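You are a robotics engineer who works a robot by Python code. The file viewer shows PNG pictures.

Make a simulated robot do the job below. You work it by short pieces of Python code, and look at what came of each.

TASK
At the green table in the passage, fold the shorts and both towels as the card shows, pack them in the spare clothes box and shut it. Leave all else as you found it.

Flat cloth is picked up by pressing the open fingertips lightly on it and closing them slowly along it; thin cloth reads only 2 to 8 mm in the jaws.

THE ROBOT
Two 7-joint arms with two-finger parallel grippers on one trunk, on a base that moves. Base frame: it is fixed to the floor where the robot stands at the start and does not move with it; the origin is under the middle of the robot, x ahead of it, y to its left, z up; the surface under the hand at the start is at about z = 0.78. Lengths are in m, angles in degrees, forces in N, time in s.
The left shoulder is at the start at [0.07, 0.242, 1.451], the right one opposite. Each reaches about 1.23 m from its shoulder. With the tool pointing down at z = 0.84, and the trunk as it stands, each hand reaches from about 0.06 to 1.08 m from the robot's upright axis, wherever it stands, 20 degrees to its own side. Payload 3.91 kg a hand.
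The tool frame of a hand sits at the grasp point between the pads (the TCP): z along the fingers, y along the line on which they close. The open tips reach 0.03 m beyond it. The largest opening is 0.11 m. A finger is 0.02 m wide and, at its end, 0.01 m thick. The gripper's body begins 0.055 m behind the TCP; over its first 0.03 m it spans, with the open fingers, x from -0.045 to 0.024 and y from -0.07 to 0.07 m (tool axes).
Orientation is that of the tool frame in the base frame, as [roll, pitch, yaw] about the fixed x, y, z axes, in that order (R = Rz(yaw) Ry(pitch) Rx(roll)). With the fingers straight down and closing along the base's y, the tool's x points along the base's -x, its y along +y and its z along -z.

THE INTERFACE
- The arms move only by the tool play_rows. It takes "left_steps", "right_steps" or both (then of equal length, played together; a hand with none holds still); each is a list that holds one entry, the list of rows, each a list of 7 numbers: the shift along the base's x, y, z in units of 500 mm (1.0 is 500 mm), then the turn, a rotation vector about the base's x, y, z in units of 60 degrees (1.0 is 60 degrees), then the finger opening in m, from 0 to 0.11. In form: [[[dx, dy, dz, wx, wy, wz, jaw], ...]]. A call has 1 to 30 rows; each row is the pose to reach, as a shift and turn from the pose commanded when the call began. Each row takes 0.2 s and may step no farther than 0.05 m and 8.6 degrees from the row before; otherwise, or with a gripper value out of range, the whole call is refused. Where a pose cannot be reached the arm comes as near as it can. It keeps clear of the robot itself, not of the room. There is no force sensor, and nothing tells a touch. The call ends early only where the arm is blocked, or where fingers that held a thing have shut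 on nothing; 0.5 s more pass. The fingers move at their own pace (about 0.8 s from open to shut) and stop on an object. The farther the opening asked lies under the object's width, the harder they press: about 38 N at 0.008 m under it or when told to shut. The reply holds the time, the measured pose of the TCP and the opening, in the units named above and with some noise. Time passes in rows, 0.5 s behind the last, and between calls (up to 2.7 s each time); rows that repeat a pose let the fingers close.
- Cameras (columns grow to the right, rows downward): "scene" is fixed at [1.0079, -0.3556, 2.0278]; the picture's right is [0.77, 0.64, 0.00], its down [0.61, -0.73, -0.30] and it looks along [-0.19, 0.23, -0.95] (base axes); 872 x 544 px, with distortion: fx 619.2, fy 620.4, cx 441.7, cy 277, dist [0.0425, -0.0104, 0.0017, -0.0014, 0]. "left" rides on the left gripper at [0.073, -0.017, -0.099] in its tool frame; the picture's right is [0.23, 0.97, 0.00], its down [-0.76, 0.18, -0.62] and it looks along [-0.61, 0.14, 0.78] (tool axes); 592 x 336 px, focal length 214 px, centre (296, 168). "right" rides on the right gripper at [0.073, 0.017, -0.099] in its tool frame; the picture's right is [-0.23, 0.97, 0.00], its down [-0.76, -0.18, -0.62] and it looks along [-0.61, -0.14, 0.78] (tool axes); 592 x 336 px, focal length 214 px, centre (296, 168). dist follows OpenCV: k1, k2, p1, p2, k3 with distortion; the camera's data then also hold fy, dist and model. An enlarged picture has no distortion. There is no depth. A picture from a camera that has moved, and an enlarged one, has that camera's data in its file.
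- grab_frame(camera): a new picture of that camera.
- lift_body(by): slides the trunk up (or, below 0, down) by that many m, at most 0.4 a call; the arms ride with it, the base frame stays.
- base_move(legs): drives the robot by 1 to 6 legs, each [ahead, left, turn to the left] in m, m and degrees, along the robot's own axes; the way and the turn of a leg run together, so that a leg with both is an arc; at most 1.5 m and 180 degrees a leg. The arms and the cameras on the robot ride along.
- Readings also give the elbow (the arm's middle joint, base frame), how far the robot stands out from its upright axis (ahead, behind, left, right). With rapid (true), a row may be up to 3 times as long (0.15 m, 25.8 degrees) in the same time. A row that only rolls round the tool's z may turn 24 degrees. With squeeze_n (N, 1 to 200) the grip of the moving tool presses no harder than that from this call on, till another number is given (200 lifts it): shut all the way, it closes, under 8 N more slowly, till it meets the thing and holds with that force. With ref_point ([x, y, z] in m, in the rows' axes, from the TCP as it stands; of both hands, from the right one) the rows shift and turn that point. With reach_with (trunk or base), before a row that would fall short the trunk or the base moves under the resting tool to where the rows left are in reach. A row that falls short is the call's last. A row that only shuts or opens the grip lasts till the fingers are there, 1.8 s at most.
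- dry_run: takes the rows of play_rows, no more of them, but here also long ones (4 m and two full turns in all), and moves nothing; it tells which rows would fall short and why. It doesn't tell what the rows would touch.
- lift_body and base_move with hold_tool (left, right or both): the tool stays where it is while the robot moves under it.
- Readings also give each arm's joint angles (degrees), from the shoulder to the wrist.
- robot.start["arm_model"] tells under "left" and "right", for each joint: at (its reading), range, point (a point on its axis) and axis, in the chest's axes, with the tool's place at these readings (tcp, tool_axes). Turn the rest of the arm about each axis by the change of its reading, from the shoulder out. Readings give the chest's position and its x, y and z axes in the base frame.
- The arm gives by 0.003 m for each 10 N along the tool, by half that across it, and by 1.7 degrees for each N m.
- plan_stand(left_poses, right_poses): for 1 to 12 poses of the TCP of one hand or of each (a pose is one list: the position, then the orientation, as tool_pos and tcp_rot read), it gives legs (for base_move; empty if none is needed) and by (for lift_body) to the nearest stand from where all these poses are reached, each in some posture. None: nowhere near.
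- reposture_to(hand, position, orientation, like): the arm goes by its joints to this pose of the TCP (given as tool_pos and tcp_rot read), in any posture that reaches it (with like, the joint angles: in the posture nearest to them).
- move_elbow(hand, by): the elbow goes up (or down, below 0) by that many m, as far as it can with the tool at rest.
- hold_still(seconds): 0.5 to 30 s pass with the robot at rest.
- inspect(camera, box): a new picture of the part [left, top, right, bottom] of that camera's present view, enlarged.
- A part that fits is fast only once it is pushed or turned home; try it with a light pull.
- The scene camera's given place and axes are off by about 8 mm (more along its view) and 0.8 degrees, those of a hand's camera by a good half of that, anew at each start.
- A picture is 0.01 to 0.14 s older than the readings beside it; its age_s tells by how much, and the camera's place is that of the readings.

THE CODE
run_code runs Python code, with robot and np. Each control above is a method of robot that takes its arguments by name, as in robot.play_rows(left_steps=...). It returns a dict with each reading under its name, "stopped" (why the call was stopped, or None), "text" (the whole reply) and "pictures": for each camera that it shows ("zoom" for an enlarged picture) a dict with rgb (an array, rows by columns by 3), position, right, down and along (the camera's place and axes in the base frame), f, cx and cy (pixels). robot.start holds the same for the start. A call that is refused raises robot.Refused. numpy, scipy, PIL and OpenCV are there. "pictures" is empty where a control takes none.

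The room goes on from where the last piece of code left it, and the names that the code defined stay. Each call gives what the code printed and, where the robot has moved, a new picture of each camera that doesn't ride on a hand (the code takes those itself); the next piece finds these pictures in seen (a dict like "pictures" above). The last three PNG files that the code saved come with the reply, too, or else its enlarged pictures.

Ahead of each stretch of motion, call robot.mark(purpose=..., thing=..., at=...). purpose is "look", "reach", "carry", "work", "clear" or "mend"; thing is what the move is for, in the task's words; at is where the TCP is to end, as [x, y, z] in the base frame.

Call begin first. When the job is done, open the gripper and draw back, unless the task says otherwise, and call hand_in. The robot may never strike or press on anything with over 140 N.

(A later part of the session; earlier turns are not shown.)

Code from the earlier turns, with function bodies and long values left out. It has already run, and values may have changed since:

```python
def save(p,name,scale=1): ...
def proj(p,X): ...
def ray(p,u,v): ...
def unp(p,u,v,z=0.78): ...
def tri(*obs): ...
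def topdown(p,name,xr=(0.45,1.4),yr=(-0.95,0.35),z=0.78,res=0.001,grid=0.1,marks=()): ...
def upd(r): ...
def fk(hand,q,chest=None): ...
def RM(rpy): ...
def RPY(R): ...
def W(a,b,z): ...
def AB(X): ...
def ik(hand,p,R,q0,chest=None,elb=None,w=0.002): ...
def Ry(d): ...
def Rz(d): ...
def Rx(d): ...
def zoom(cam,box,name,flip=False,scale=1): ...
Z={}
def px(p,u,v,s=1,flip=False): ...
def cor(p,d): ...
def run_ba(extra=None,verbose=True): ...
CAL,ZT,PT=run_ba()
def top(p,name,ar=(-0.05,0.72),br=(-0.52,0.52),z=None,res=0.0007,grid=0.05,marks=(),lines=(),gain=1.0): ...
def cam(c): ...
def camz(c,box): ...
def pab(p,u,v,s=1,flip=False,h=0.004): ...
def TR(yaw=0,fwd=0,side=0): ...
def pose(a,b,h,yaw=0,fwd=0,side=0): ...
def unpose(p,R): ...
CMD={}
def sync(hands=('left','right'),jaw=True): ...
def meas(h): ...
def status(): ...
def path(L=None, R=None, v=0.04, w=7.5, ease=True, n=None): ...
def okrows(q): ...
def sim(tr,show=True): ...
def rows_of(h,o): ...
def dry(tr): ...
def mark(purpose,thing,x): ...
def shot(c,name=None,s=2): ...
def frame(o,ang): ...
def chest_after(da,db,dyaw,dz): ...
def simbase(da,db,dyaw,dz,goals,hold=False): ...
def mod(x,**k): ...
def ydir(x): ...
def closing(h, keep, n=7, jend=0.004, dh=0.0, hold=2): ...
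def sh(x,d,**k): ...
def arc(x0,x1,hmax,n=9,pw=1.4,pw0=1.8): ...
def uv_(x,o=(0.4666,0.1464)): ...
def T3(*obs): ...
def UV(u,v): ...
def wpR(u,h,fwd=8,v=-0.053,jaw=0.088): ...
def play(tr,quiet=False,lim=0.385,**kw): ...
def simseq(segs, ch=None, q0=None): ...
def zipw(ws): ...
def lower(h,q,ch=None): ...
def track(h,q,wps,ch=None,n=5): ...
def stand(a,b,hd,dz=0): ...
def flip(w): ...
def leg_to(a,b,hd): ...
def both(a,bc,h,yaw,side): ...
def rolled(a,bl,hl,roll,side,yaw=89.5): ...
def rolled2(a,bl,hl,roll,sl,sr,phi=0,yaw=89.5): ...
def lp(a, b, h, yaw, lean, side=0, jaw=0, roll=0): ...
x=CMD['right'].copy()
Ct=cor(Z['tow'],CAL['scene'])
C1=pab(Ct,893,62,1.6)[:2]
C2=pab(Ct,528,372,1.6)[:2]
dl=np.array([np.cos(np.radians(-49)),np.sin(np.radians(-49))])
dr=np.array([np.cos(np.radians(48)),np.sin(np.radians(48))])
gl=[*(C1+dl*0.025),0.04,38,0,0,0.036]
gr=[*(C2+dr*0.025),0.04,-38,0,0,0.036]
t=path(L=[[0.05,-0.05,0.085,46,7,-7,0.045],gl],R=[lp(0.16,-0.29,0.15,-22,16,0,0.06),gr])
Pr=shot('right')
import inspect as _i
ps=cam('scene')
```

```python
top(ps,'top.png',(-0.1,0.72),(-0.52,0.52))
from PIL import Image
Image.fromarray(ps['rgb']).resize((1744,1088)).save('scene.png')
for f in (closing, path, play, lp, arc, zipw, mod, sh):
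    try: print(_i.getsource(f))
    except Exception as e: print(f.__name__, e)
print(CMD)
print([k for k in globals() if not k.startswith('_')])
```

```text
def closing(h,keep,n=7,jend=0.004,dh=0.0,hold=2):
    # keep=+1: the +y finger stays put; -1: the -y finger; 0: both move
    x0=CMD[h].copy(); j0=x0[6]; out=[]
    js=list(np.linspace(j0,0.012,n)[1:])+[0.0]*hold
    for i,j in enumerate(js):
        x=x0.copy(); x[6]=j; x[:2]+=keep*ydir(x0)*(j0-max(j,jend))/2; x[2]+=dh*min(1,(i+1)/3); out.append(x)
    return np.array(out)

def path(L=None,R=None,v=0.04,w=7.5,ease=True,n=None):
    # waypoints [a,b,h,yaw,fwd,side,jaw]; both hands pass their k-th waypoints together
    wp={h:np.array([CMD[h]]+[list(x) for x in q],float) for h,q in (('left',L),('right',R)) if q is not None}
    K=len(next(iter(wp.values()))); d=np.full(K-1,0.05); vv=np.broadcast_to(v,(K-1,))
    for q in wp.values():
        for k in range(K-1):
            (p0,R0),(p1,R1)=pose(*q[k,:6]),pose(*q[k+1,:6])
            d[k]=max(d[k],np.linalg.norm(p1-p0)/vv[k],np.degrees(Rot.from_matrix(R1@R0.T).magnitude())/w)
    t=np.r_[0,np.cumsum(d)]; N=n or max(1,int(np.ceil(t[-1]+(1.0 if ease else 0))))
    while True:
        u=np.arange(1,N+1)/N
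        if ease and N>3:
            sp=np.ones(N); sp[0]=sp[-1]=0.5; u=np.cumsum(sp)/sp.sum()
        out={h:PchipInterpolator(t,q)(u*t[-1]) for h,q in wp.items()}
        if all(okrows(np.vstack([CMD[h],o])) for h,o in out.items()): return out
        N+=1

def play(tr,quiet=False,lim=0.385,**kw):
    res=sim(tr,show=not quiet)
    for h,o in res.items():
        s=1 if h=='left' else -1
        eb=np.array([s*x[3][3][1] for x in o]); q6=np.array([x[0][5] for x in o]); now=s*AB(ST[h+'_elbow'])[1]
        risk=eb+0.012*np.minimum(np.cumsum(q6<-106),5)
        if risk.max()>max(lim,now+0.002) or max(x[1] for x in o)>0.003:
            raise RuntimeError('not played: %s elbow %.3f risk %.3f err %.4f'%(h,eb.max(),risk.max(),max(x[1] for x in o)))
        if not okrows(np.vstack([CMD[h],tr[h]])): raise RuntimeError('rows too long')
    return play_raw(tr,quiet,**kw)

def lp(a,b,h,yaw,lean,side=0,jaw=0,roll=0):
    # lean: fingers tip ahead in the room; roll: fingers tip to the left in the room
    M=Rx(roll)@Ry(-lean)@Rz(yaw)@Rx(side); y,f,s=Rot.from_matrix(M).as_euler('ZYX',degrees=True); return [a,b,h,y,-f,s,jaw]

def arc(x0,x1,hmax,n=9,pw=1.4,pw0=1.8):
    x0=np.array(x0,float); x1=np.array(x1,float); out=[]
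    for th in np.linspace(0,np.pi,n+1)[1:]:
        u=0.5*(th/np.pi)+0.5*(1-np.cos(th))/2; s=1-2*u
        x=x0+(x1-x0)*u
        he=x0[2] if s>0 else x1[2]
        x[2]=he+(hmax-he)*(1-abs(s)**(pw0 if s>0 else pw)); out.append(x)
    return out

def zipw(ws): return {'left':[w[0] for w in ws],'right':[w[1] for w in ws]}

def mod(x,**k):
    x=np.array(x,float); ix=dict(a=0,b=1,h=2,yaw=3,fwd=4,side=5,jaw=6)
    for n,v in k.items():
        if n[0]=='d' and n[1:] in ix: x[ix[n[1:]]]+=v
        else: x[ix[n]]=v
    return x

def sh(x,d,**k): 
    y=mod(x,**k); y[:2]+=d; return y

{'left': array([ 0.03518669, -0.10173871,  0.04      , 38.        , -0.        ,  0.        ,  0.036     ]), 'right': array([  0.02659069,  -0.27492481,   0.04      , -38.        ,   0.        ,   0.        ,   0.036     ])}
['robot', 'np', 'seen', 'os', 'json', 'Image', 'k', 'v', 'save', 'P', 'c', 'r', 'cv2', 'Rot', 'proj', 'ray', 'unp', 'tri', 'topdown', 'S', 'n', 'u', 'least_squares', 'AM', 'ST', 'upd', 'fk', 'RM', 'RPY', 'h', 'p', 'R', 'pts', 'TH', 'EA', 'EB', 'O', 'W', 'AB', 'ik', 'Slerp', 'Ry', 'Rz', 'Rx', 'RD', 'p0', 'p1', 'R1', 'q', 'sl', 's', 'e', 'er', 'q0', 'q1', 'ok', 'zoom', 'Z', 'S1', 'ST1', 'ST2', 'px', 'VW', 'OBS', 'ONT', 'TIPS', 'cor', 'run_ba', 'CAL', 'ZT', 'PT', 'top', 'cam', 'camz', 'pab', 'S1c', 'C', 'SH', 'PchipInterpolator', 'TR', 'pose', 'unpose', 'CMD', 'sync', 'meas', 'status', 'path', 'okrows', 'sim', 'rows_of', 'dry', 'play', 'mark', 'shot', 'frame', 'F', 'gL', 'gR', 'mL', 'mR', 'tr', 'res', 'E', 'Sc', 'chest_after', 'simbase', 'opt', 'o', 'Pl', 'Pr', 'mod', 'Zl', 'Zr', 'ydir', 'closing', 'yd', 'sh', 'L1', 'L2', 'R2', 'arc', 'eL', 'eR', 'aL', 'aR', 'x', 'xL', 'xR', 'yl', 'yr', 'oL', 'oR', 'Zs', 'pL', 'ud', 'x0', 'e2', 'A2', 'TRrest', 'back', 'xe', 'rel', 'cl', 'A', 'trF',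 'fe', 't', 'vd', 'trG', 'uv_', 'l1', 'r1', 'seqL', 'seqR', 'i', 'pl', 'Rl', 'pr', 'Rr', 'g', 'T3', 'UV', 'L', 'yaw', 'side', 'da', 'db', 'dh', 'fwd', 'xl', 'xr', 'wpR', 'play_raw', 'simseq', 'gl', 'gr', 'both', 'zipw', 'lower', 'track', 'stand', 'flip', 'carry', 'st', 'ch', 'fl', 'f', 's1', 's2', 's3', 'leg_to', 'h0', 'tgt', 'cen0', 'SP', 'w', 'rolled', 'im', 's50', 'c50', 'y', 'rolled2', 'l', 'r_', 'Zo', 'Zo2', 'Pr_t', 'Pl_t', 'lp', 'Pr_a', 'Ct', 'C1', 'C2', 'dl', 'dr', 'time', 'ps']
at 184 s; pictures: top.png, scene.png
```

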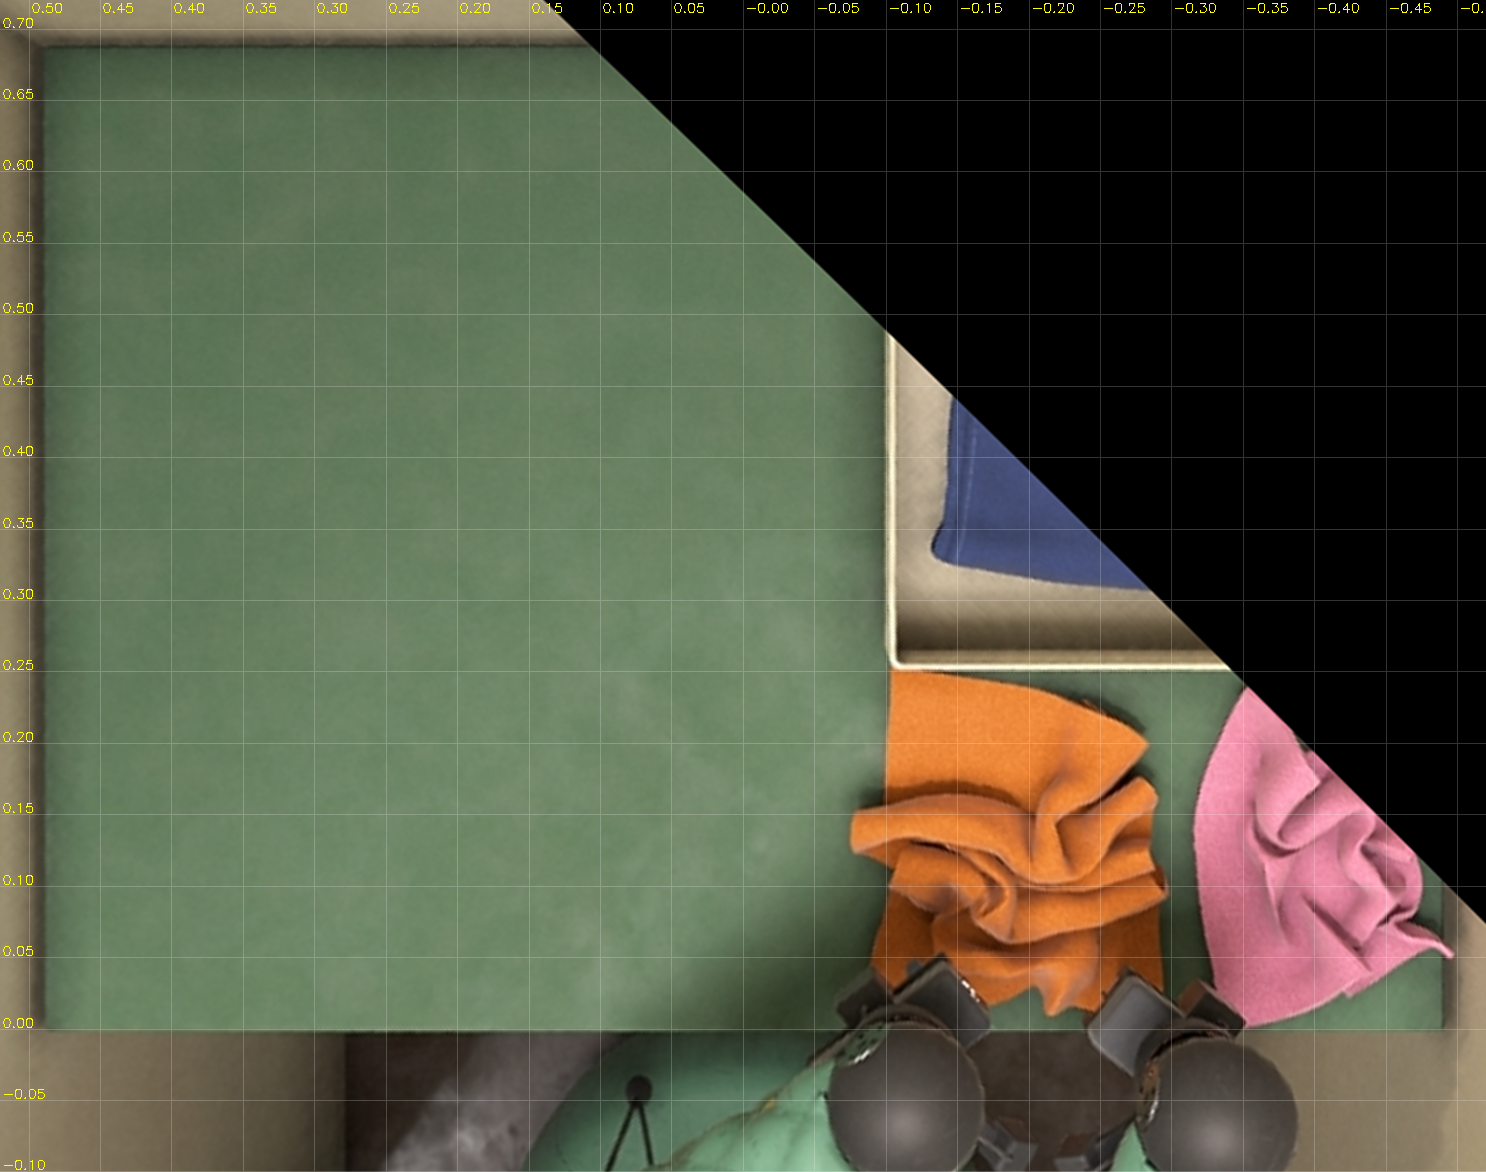

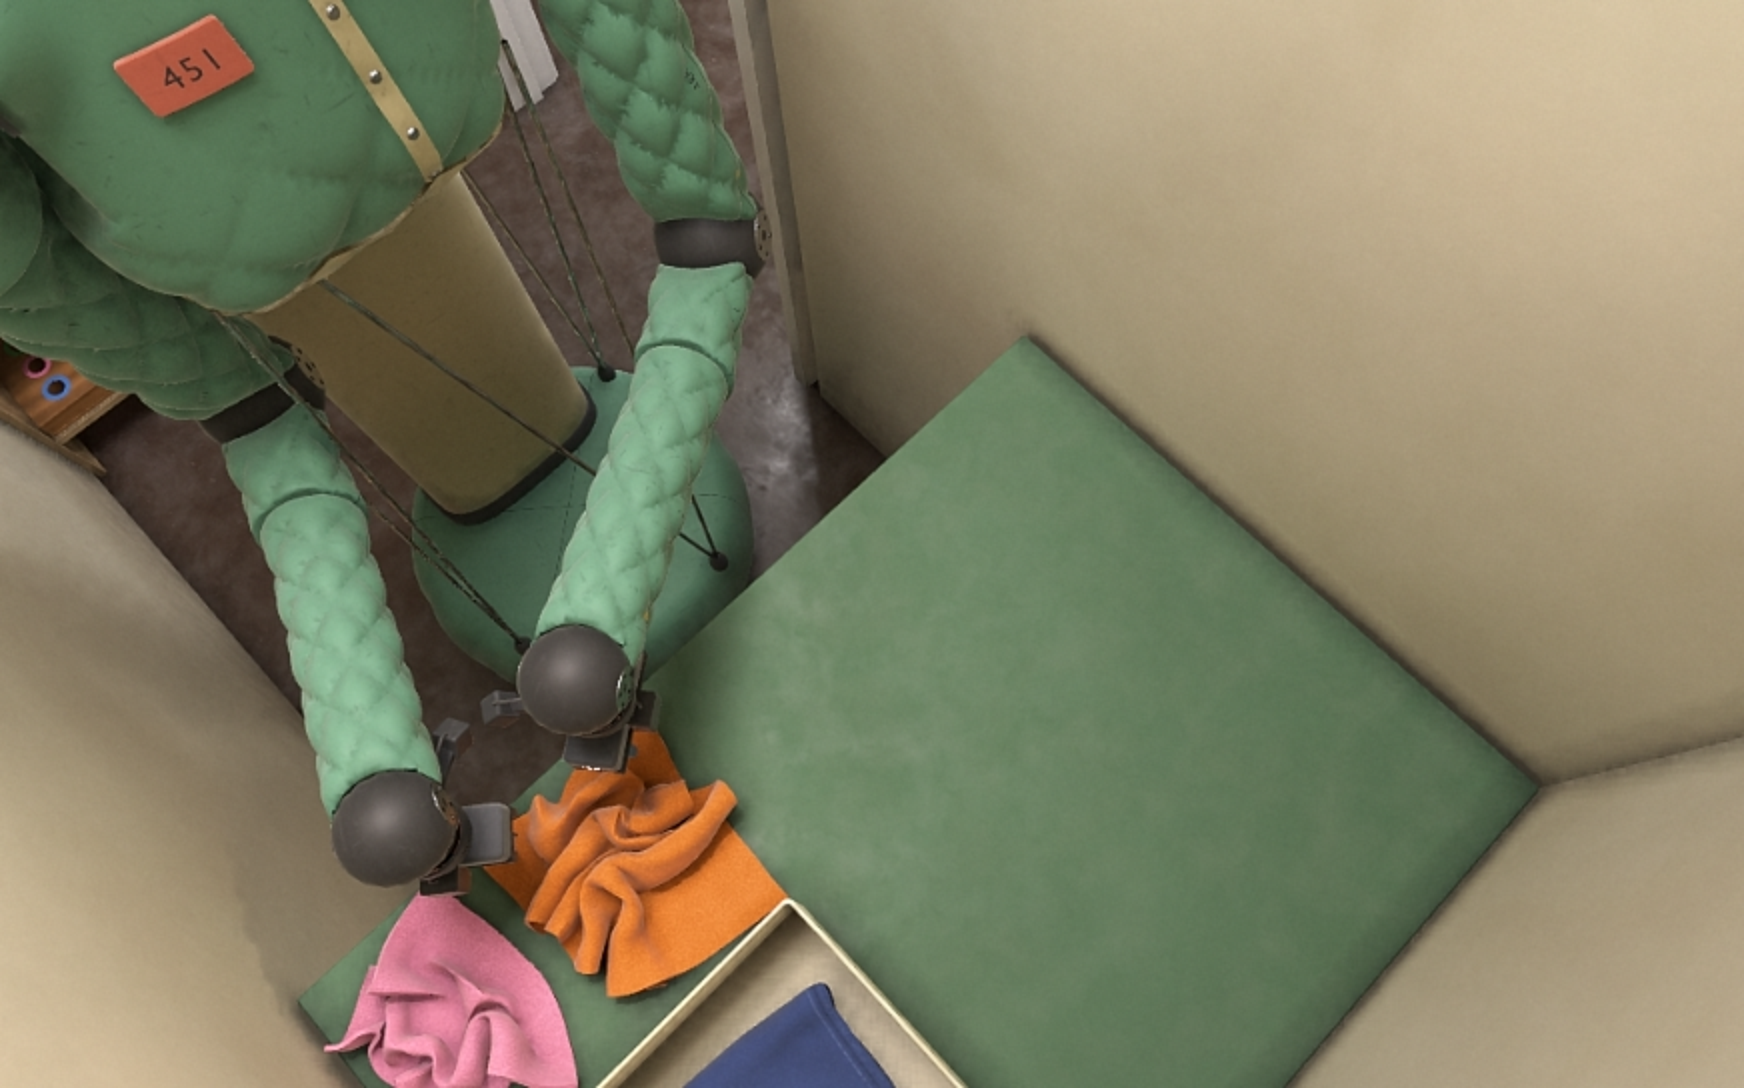

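```python
gl=mod(CMD['left'],h=0.0018); gr=mod(CMD['right'],h=0.0018)
mark('reach','orange towel',gl)
tr=path(L=[mod(gl,h=0.012),gl],R=[mod(gr,h=0.012),gr],v=[0.03,0.01])
play(tr,quiet=True); status()
shot('left'); shot('right')
```

```text
left tip [ 0.0351 -0.1026  0.0042] ang [38.3  0.2 -0. ] jaw 0.0364 err mm [-0.1 -0.8  2.4] elbow [-0.266  0.293  0.924] q [  11    5  -52  101   11 -104   92]
right tip [ 0.0258 -0.2758  0.0045] ang [-37.9   0.1   0.2] jaw 0.035 err mm [-0.8 -0.8  2.7] elbow [-0.453 -0.14   0.917] q [ -11   -8   14  117   -5 -104   22]
t 184.7 stopped None out [0.56, 0.27, 0.34, 0.37] trunk [-0.896, 0.044]
at 185 s; pictures: scene, left.png, right.png
```

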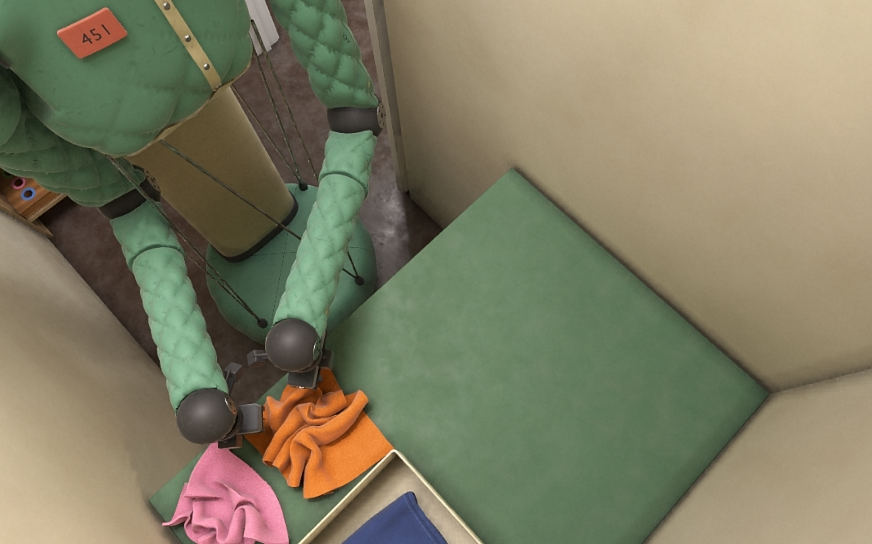

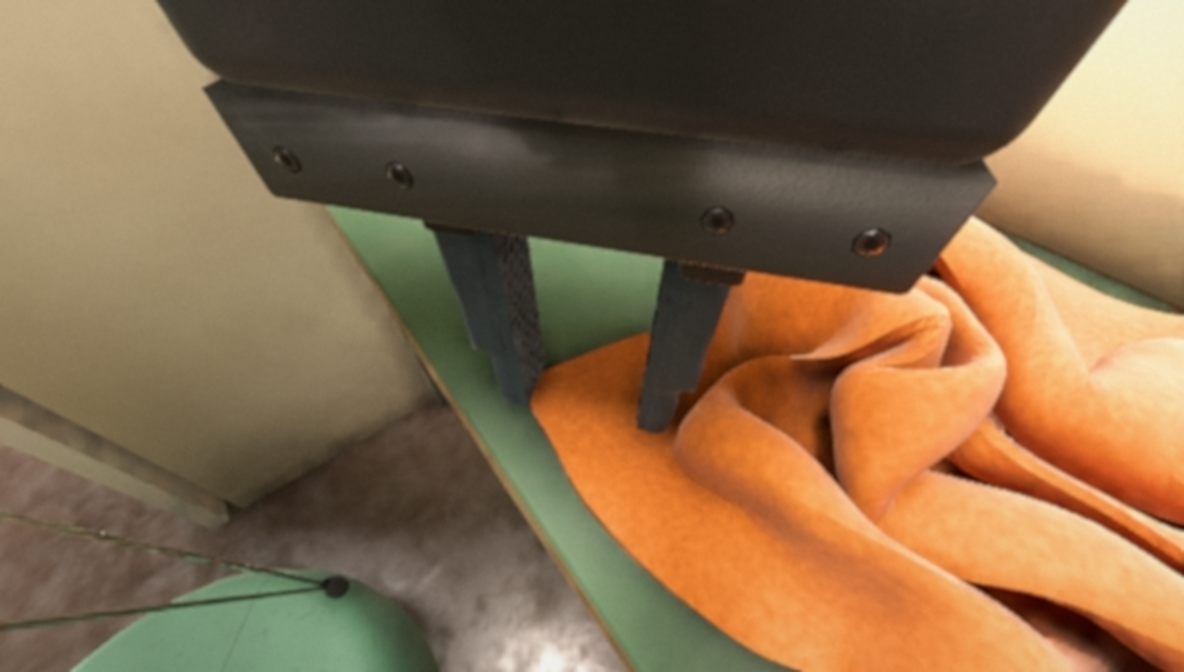

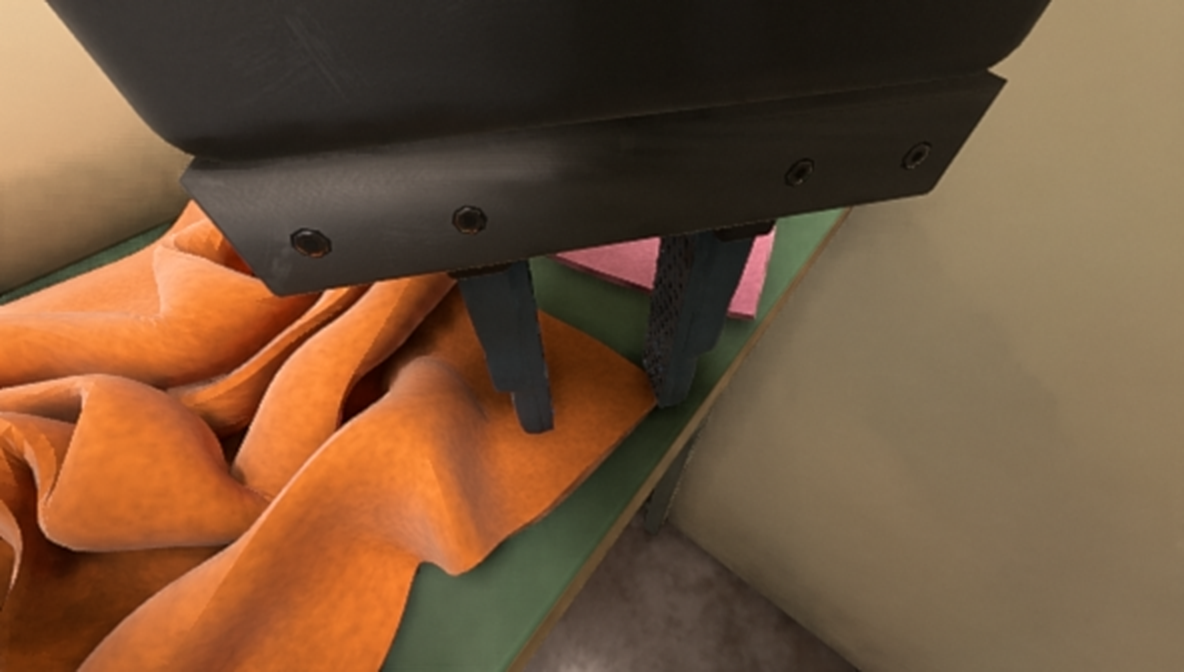

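```python
print(CMD); status()
assert CMD['left'][6]>0.03 and CMD['left'][2]<0.005
mark('work','orange towel',CMD['left'])
tr={'left':closing('left',+1),'right':closing('right',-1)}
play(tr,quiet=True); status()
shot('left'); shot('right')
```

```text
{'left': array([ 0.03518669, -0.10173871,  0.0018    , 38.        , -0.        ,  0.        ,  0.036     ]), 'right': array([  0.02659069,  -0.27492481,   0.0018    , -38.        ,   0.        ,   0.        ,   0.036     ])}
left tip [ 0.0351 -0.1026  0.0042] ang [38.3  0.2 -0. ] jaw 0.0364 err mm [-0.1 -0.8  2.4] elbow [-0.266  0.293  0.924] q [  11    5  -52  101   11 -104   92]
right tip [ 0.0258 -0.2758  0.0045] ang [-37.9   0.1   0.2] jaw 0.035 err mm [-0.8 -0.8  2.7] elbow [-0.453 -0.14   0.917] q [ -11   -8   14  117   -5 -104   22]
t 184.7 stopped None out [0.56, 0.27, 0.34, 0.37] trunk [-0.896, 0.044]
left tip [ 0.0256 -0.0903  0.0041] ang [38.2 -0.  -0.1] jaw 0.0044 err mm [ 0.3 -1.2  2.3] elbow [-0.276  0.304  0.922] q [  10    6  -52  103   11 -104   92]
right tip [ 0.0168 -0.2881  0.0048] ang [-37.8   0.1   0.2] jaw 0.0 err mm [ 0.1 -0.5  3. ] elbow [-0.459 -0.147  0.917] q [ -11   -8   15  118   -4 -104   21]
t 186.7 stopped None out [0.55, 0.27, 0.35, 0.38] trunk [-0.896, 0.044]
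at 187 s; pictures: scene, left.png, right.png
```

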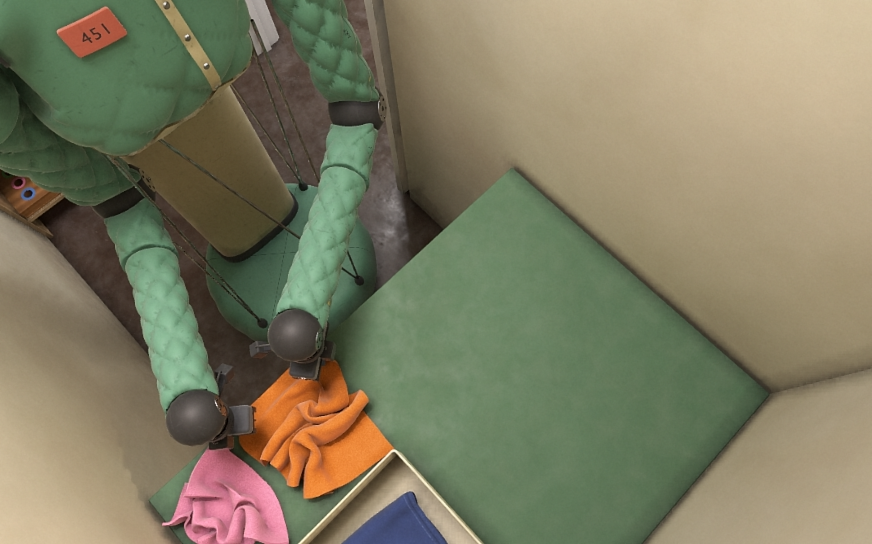

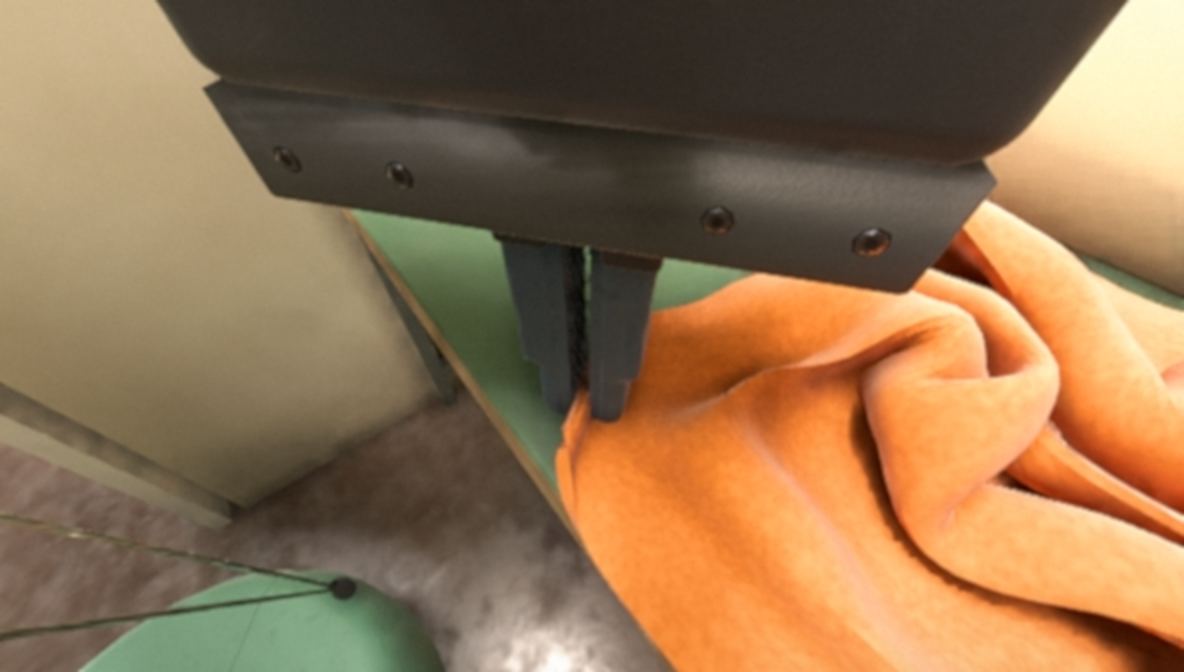

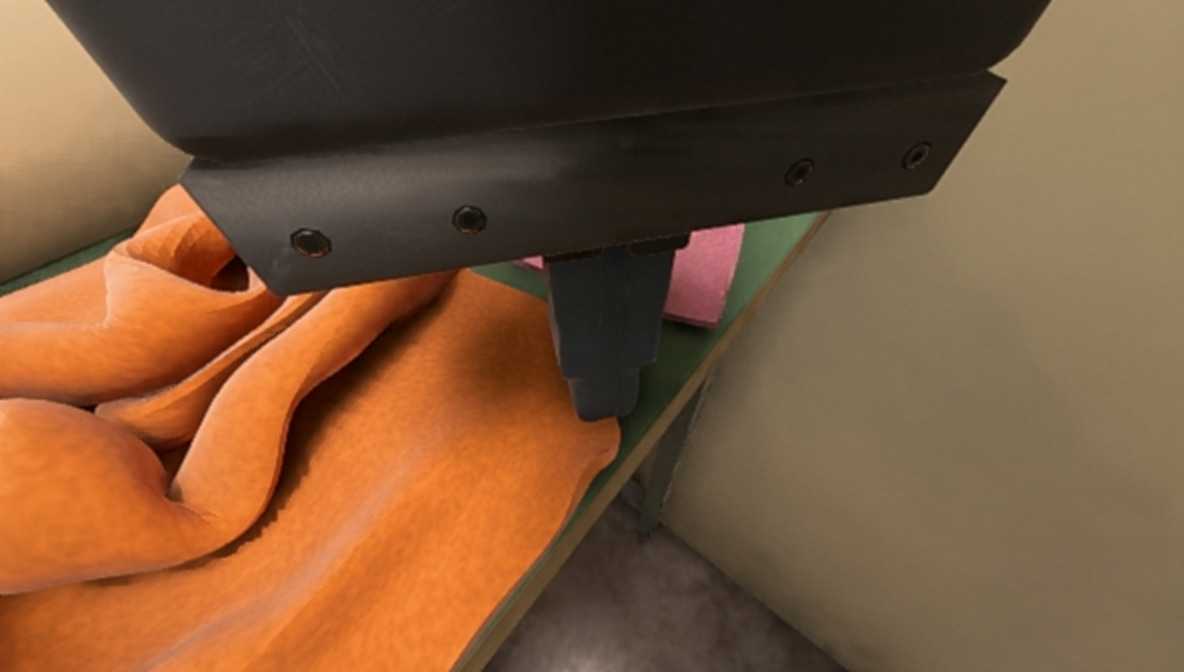

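```python
zr=cor(zoom('right',[220,70,360,170],'zr.png',True,1),CAL['right'])
zl=cor(zoom('left',[230,70,370,170],'zl.png',True,1),CAL['left'])
pr=cam('right'); top(pr,'tr.png',(-0.03,0.12),(-0.36,-0.16),ZT+0.003,res=0.0002,grid=0.01)
```

```text
at 187 s; pictures: zr.png, zl.png, tr.png
```

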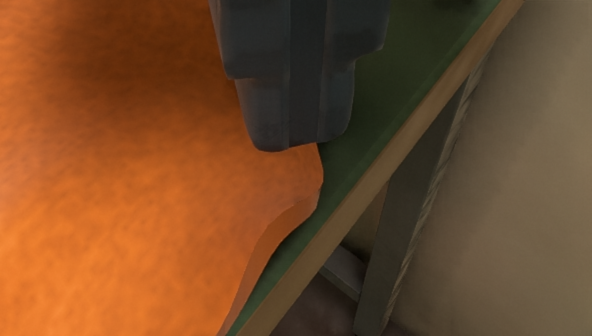

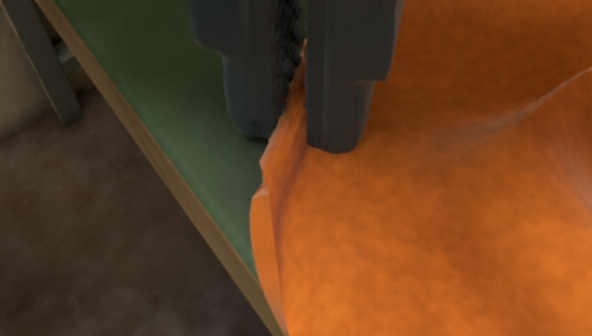

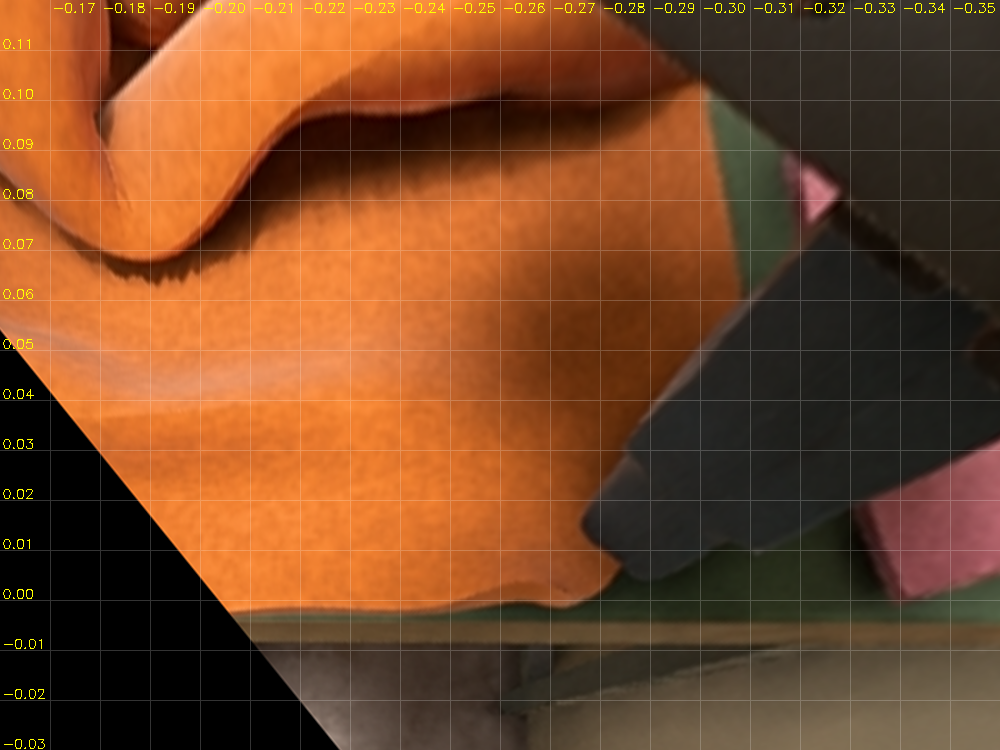

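```python
x=CMD['right']; yd=ydir(x); print(yd)
w1=sh(mod(x,h=0.003),yd*0.026); w2=sh(mod(x,h=0.018,jaw=0.012),yd*0.030); w3=sh(mod(x,h=0.022,jaw=0.036),yd*0.022)
mark('mend','orange towel',w3)
tr=path(R=[w1,w2,w3],v=[0.008,0.012,0.005])
play(tr,quiet=True); status()
shot('right'); pr=cam('right'); top(pr,'tr.png',(-0.03,0.12),(-0.36,-0.16),ZT+0.003,res=0.0002,grid=0.01)
```

```text
[0.61566148 0.78801075]
left tip [ 0.0256 -0.0904  0.0041] ang [38.2  0.1 -0. ] jaw 0.0044 err mm [ 0.3 -1.2  2.3] elbow [-0.276  0.305  0.922] q [  10    6  -52  103   11 -104   92]
right tip [ 0.0299 -0.2712  0.0227] ang [-37.9  -0.2   0.1] jaw 0.036 err mm [-0.4 -1.   0.7] elbow [-0.445 -0.139  0.916] q [ -10   -8   13  118   -6 -107   22]
t 188.6 stopped None out [0.55, 0.27, 0.35, 0.37] trunk [-0.896, 0.044]
at 189 s; pictures: scene, right.png, tr.png
```

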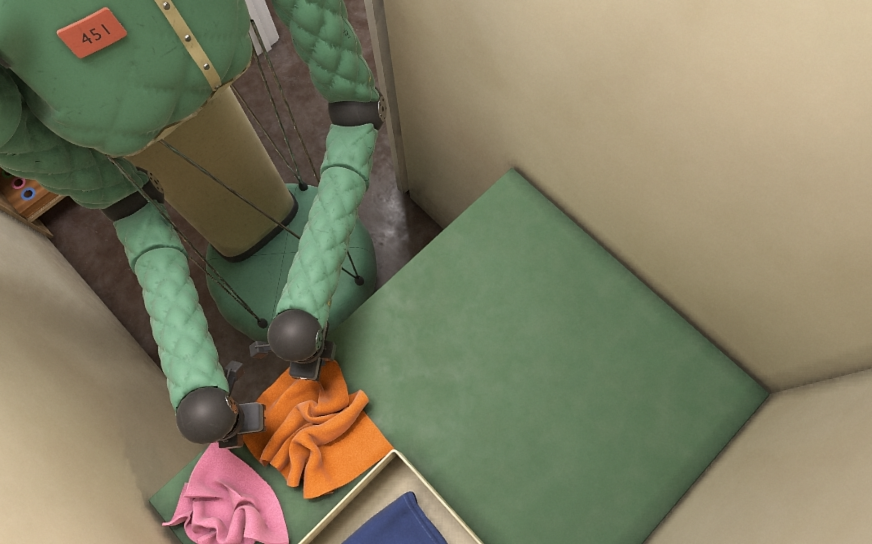

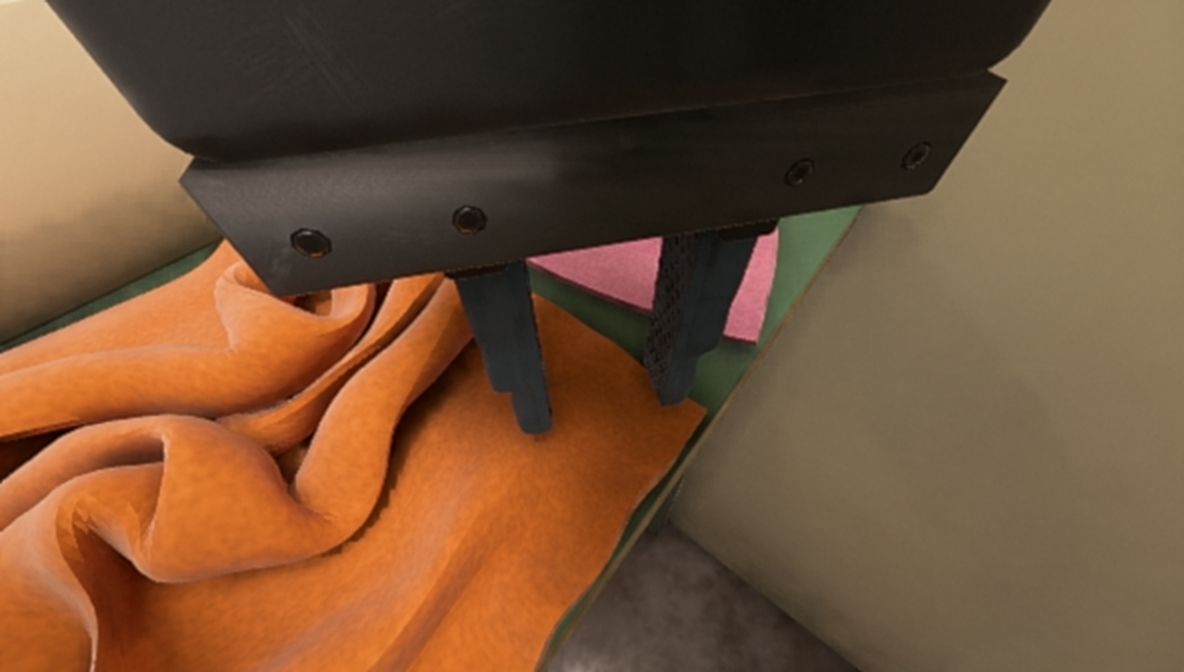

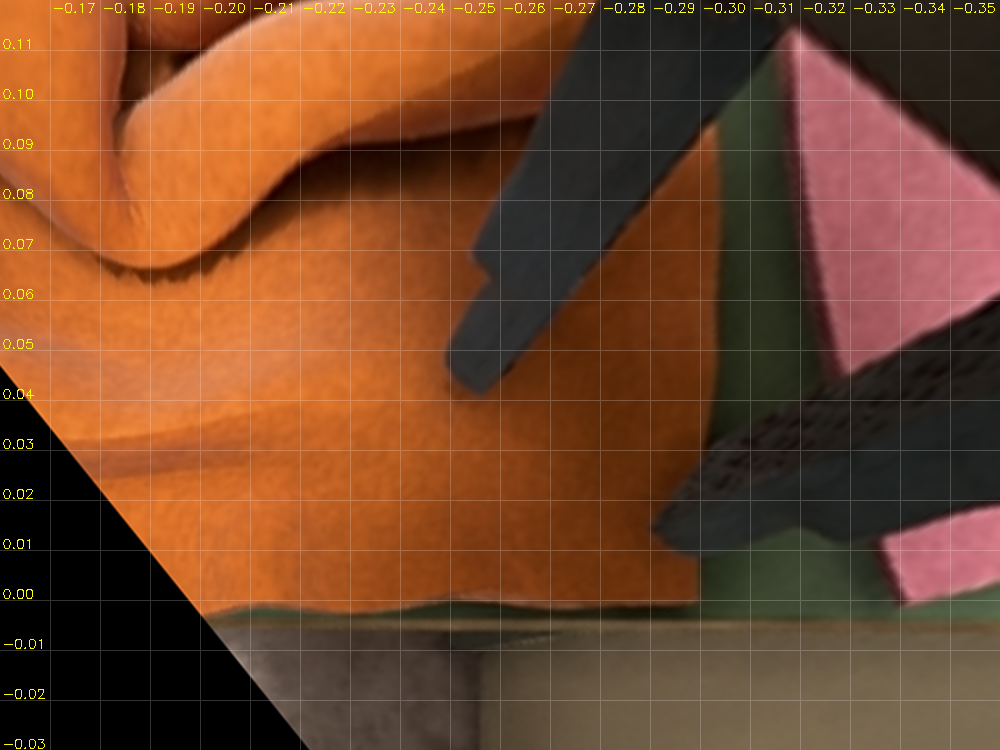

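```python
gr=mod(CMD['right'],a=0.0210,b=-0.2728,h=0.0018)
mark('mend','orange towel',gr)
tr=path(R=[mod(gr,h=0.011),gr],v=[0.012,0.008])
play(tr,quiet=True); status(); shot('right','r0.png')
play({'right':closing('right',-1)},quiet=True); status()
shot('right'); zr=cor(zoom('right',[220,70,360,170],'zr.png',True,1),CAL['right'])
```

```text
left tip [ 0.0256 -0.0903  0.0042] ang [38.2  0.1 -0.1] jaw 0.0044 err mm [ 0.3 -1.2  2.4] elbow [-0.276  0.304  0.922] q [  10    6  -52  103   11 -104   92]
right tip [ 0.0204 -0.2743  0.0046] ang [-38.   -0.1   0.1] jaw 0.036 err mm [-0.6 -1.5  2.8] elbow [-0.457 -0.139  0.918] q [ -11   -8   14  117   -5 -104   22]
t 189.6 stopped None out [0.55, 0.27, 0.35, 0.37] trunk [-0.896, 0.044]
left tip [ 0.0255 -0.0903  0.0041] ang [38.2  0.1 -0.1] jaw 0.0044 err mm [ 0.2 -1.2  2.3] elbow [-0.276  0.304  0.922] q [  10    6  -52  103   11 -104   92]
right tip [ 0.0113 -0.2853  0.005 ] ang [-38.2   0.3   0.4] jaw 0.0 err mm [0.2 0.1 3.2] elbow [-0.466 -0.142  0.918] q [ -12   -8   15  118   -4 -104   21]
t 191.7 stopped None out [0.55, 0.27, 0.35, 0.38] trunk [-0.896, 0.044]
at 192 s; pictures: scene, r0.png, right.png, zr.png
```

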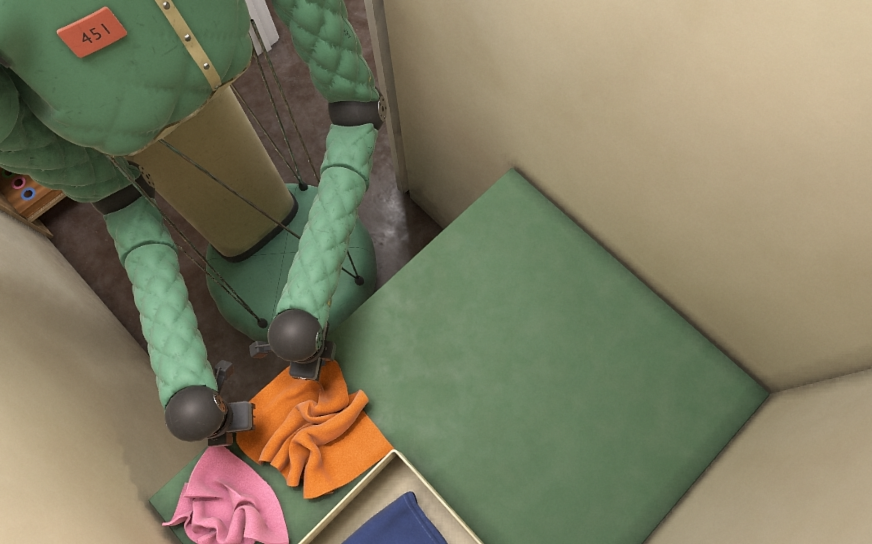

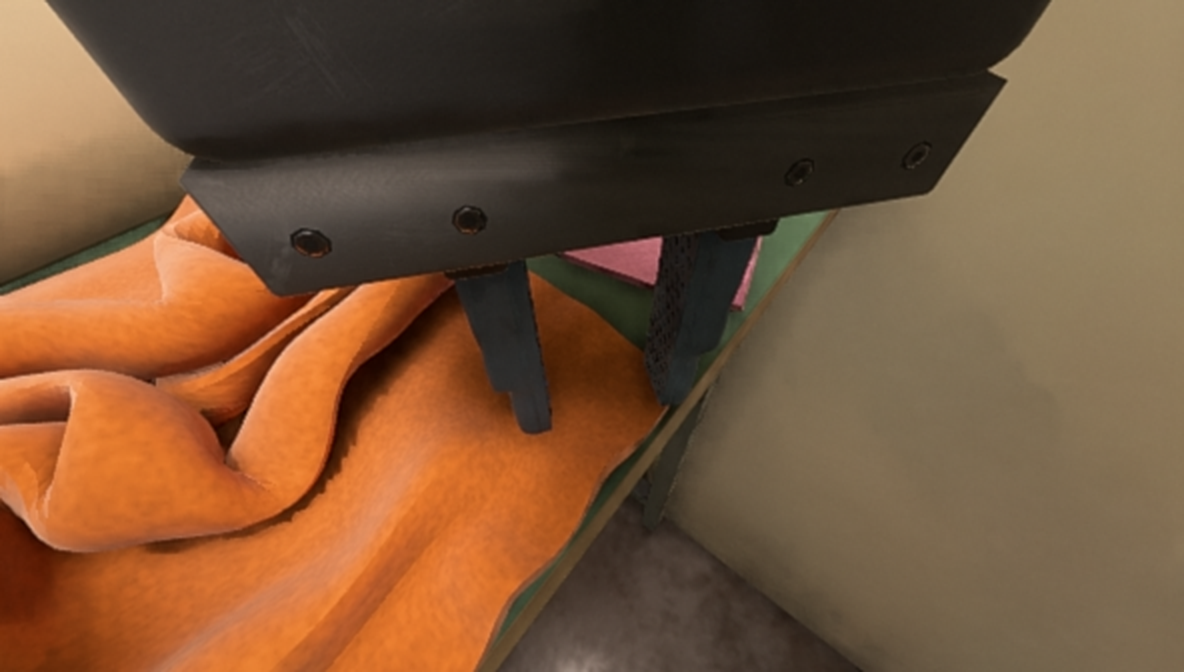

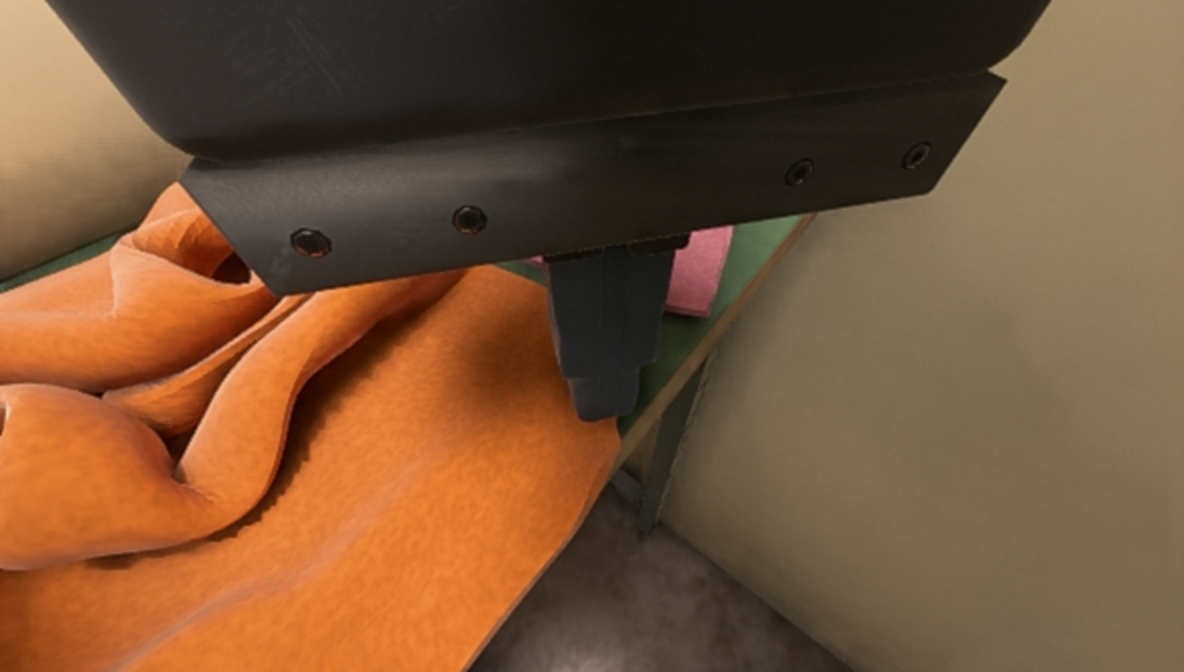

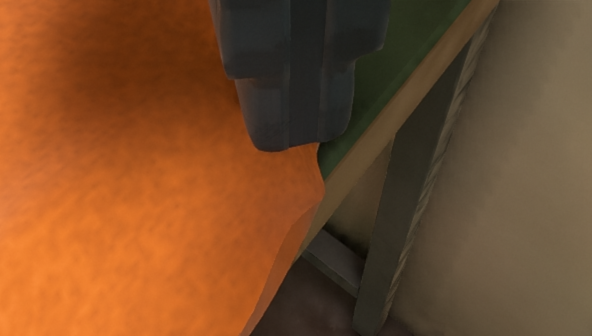

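```python
x=CMD['right']; yd=ydir(x)
w1=sh(mod(x,h=0.012,jaw=0.012),yd*0.006); w3=sh(mod(x,h=0.02,jaw=0.058),yd*0.026)
mark('mend','orange towel',w3)
tr=path(R=[w1,w3],v=[0.008,0.007])
play(tr,quiet=True); status()
shot('right'); pr=cam('right'); top(pr,'tr.png',(-0.03,0.12),(-0.36,-0.16),ZT+0.003,res=0.0002,grid=0.01)
zr=cor(zoom('right',[190,60,370,190],'zr.png',True,2),CAL['right'])
```

```text
left tip [ 0.0255 -0.0904  0.0041] ang [38.2  0.1 -0. ] jaw 0.0044 err mm [ 0.2 -1.2  2.3] elbow [-0.276  0.305  0.921] q [  10    6  -52  103   11 -104   92]
right tip [ 0.0267 -0.2662  0.0209] ang [-38.2  -0.1   0. ] jaw 0.0583 err mm [-0.5 -1.2  0.9] elbow [-0.452 -0.149  0.915] q [ -11   -7   12  119   -5 -106   24]
t 193.3 stopped None out [0.55, 0.27, 0.35, 0.36] trunk [-0.896, 0.044]
at 193 s; pictures: scene, right.png, tr.png, zr.png
```

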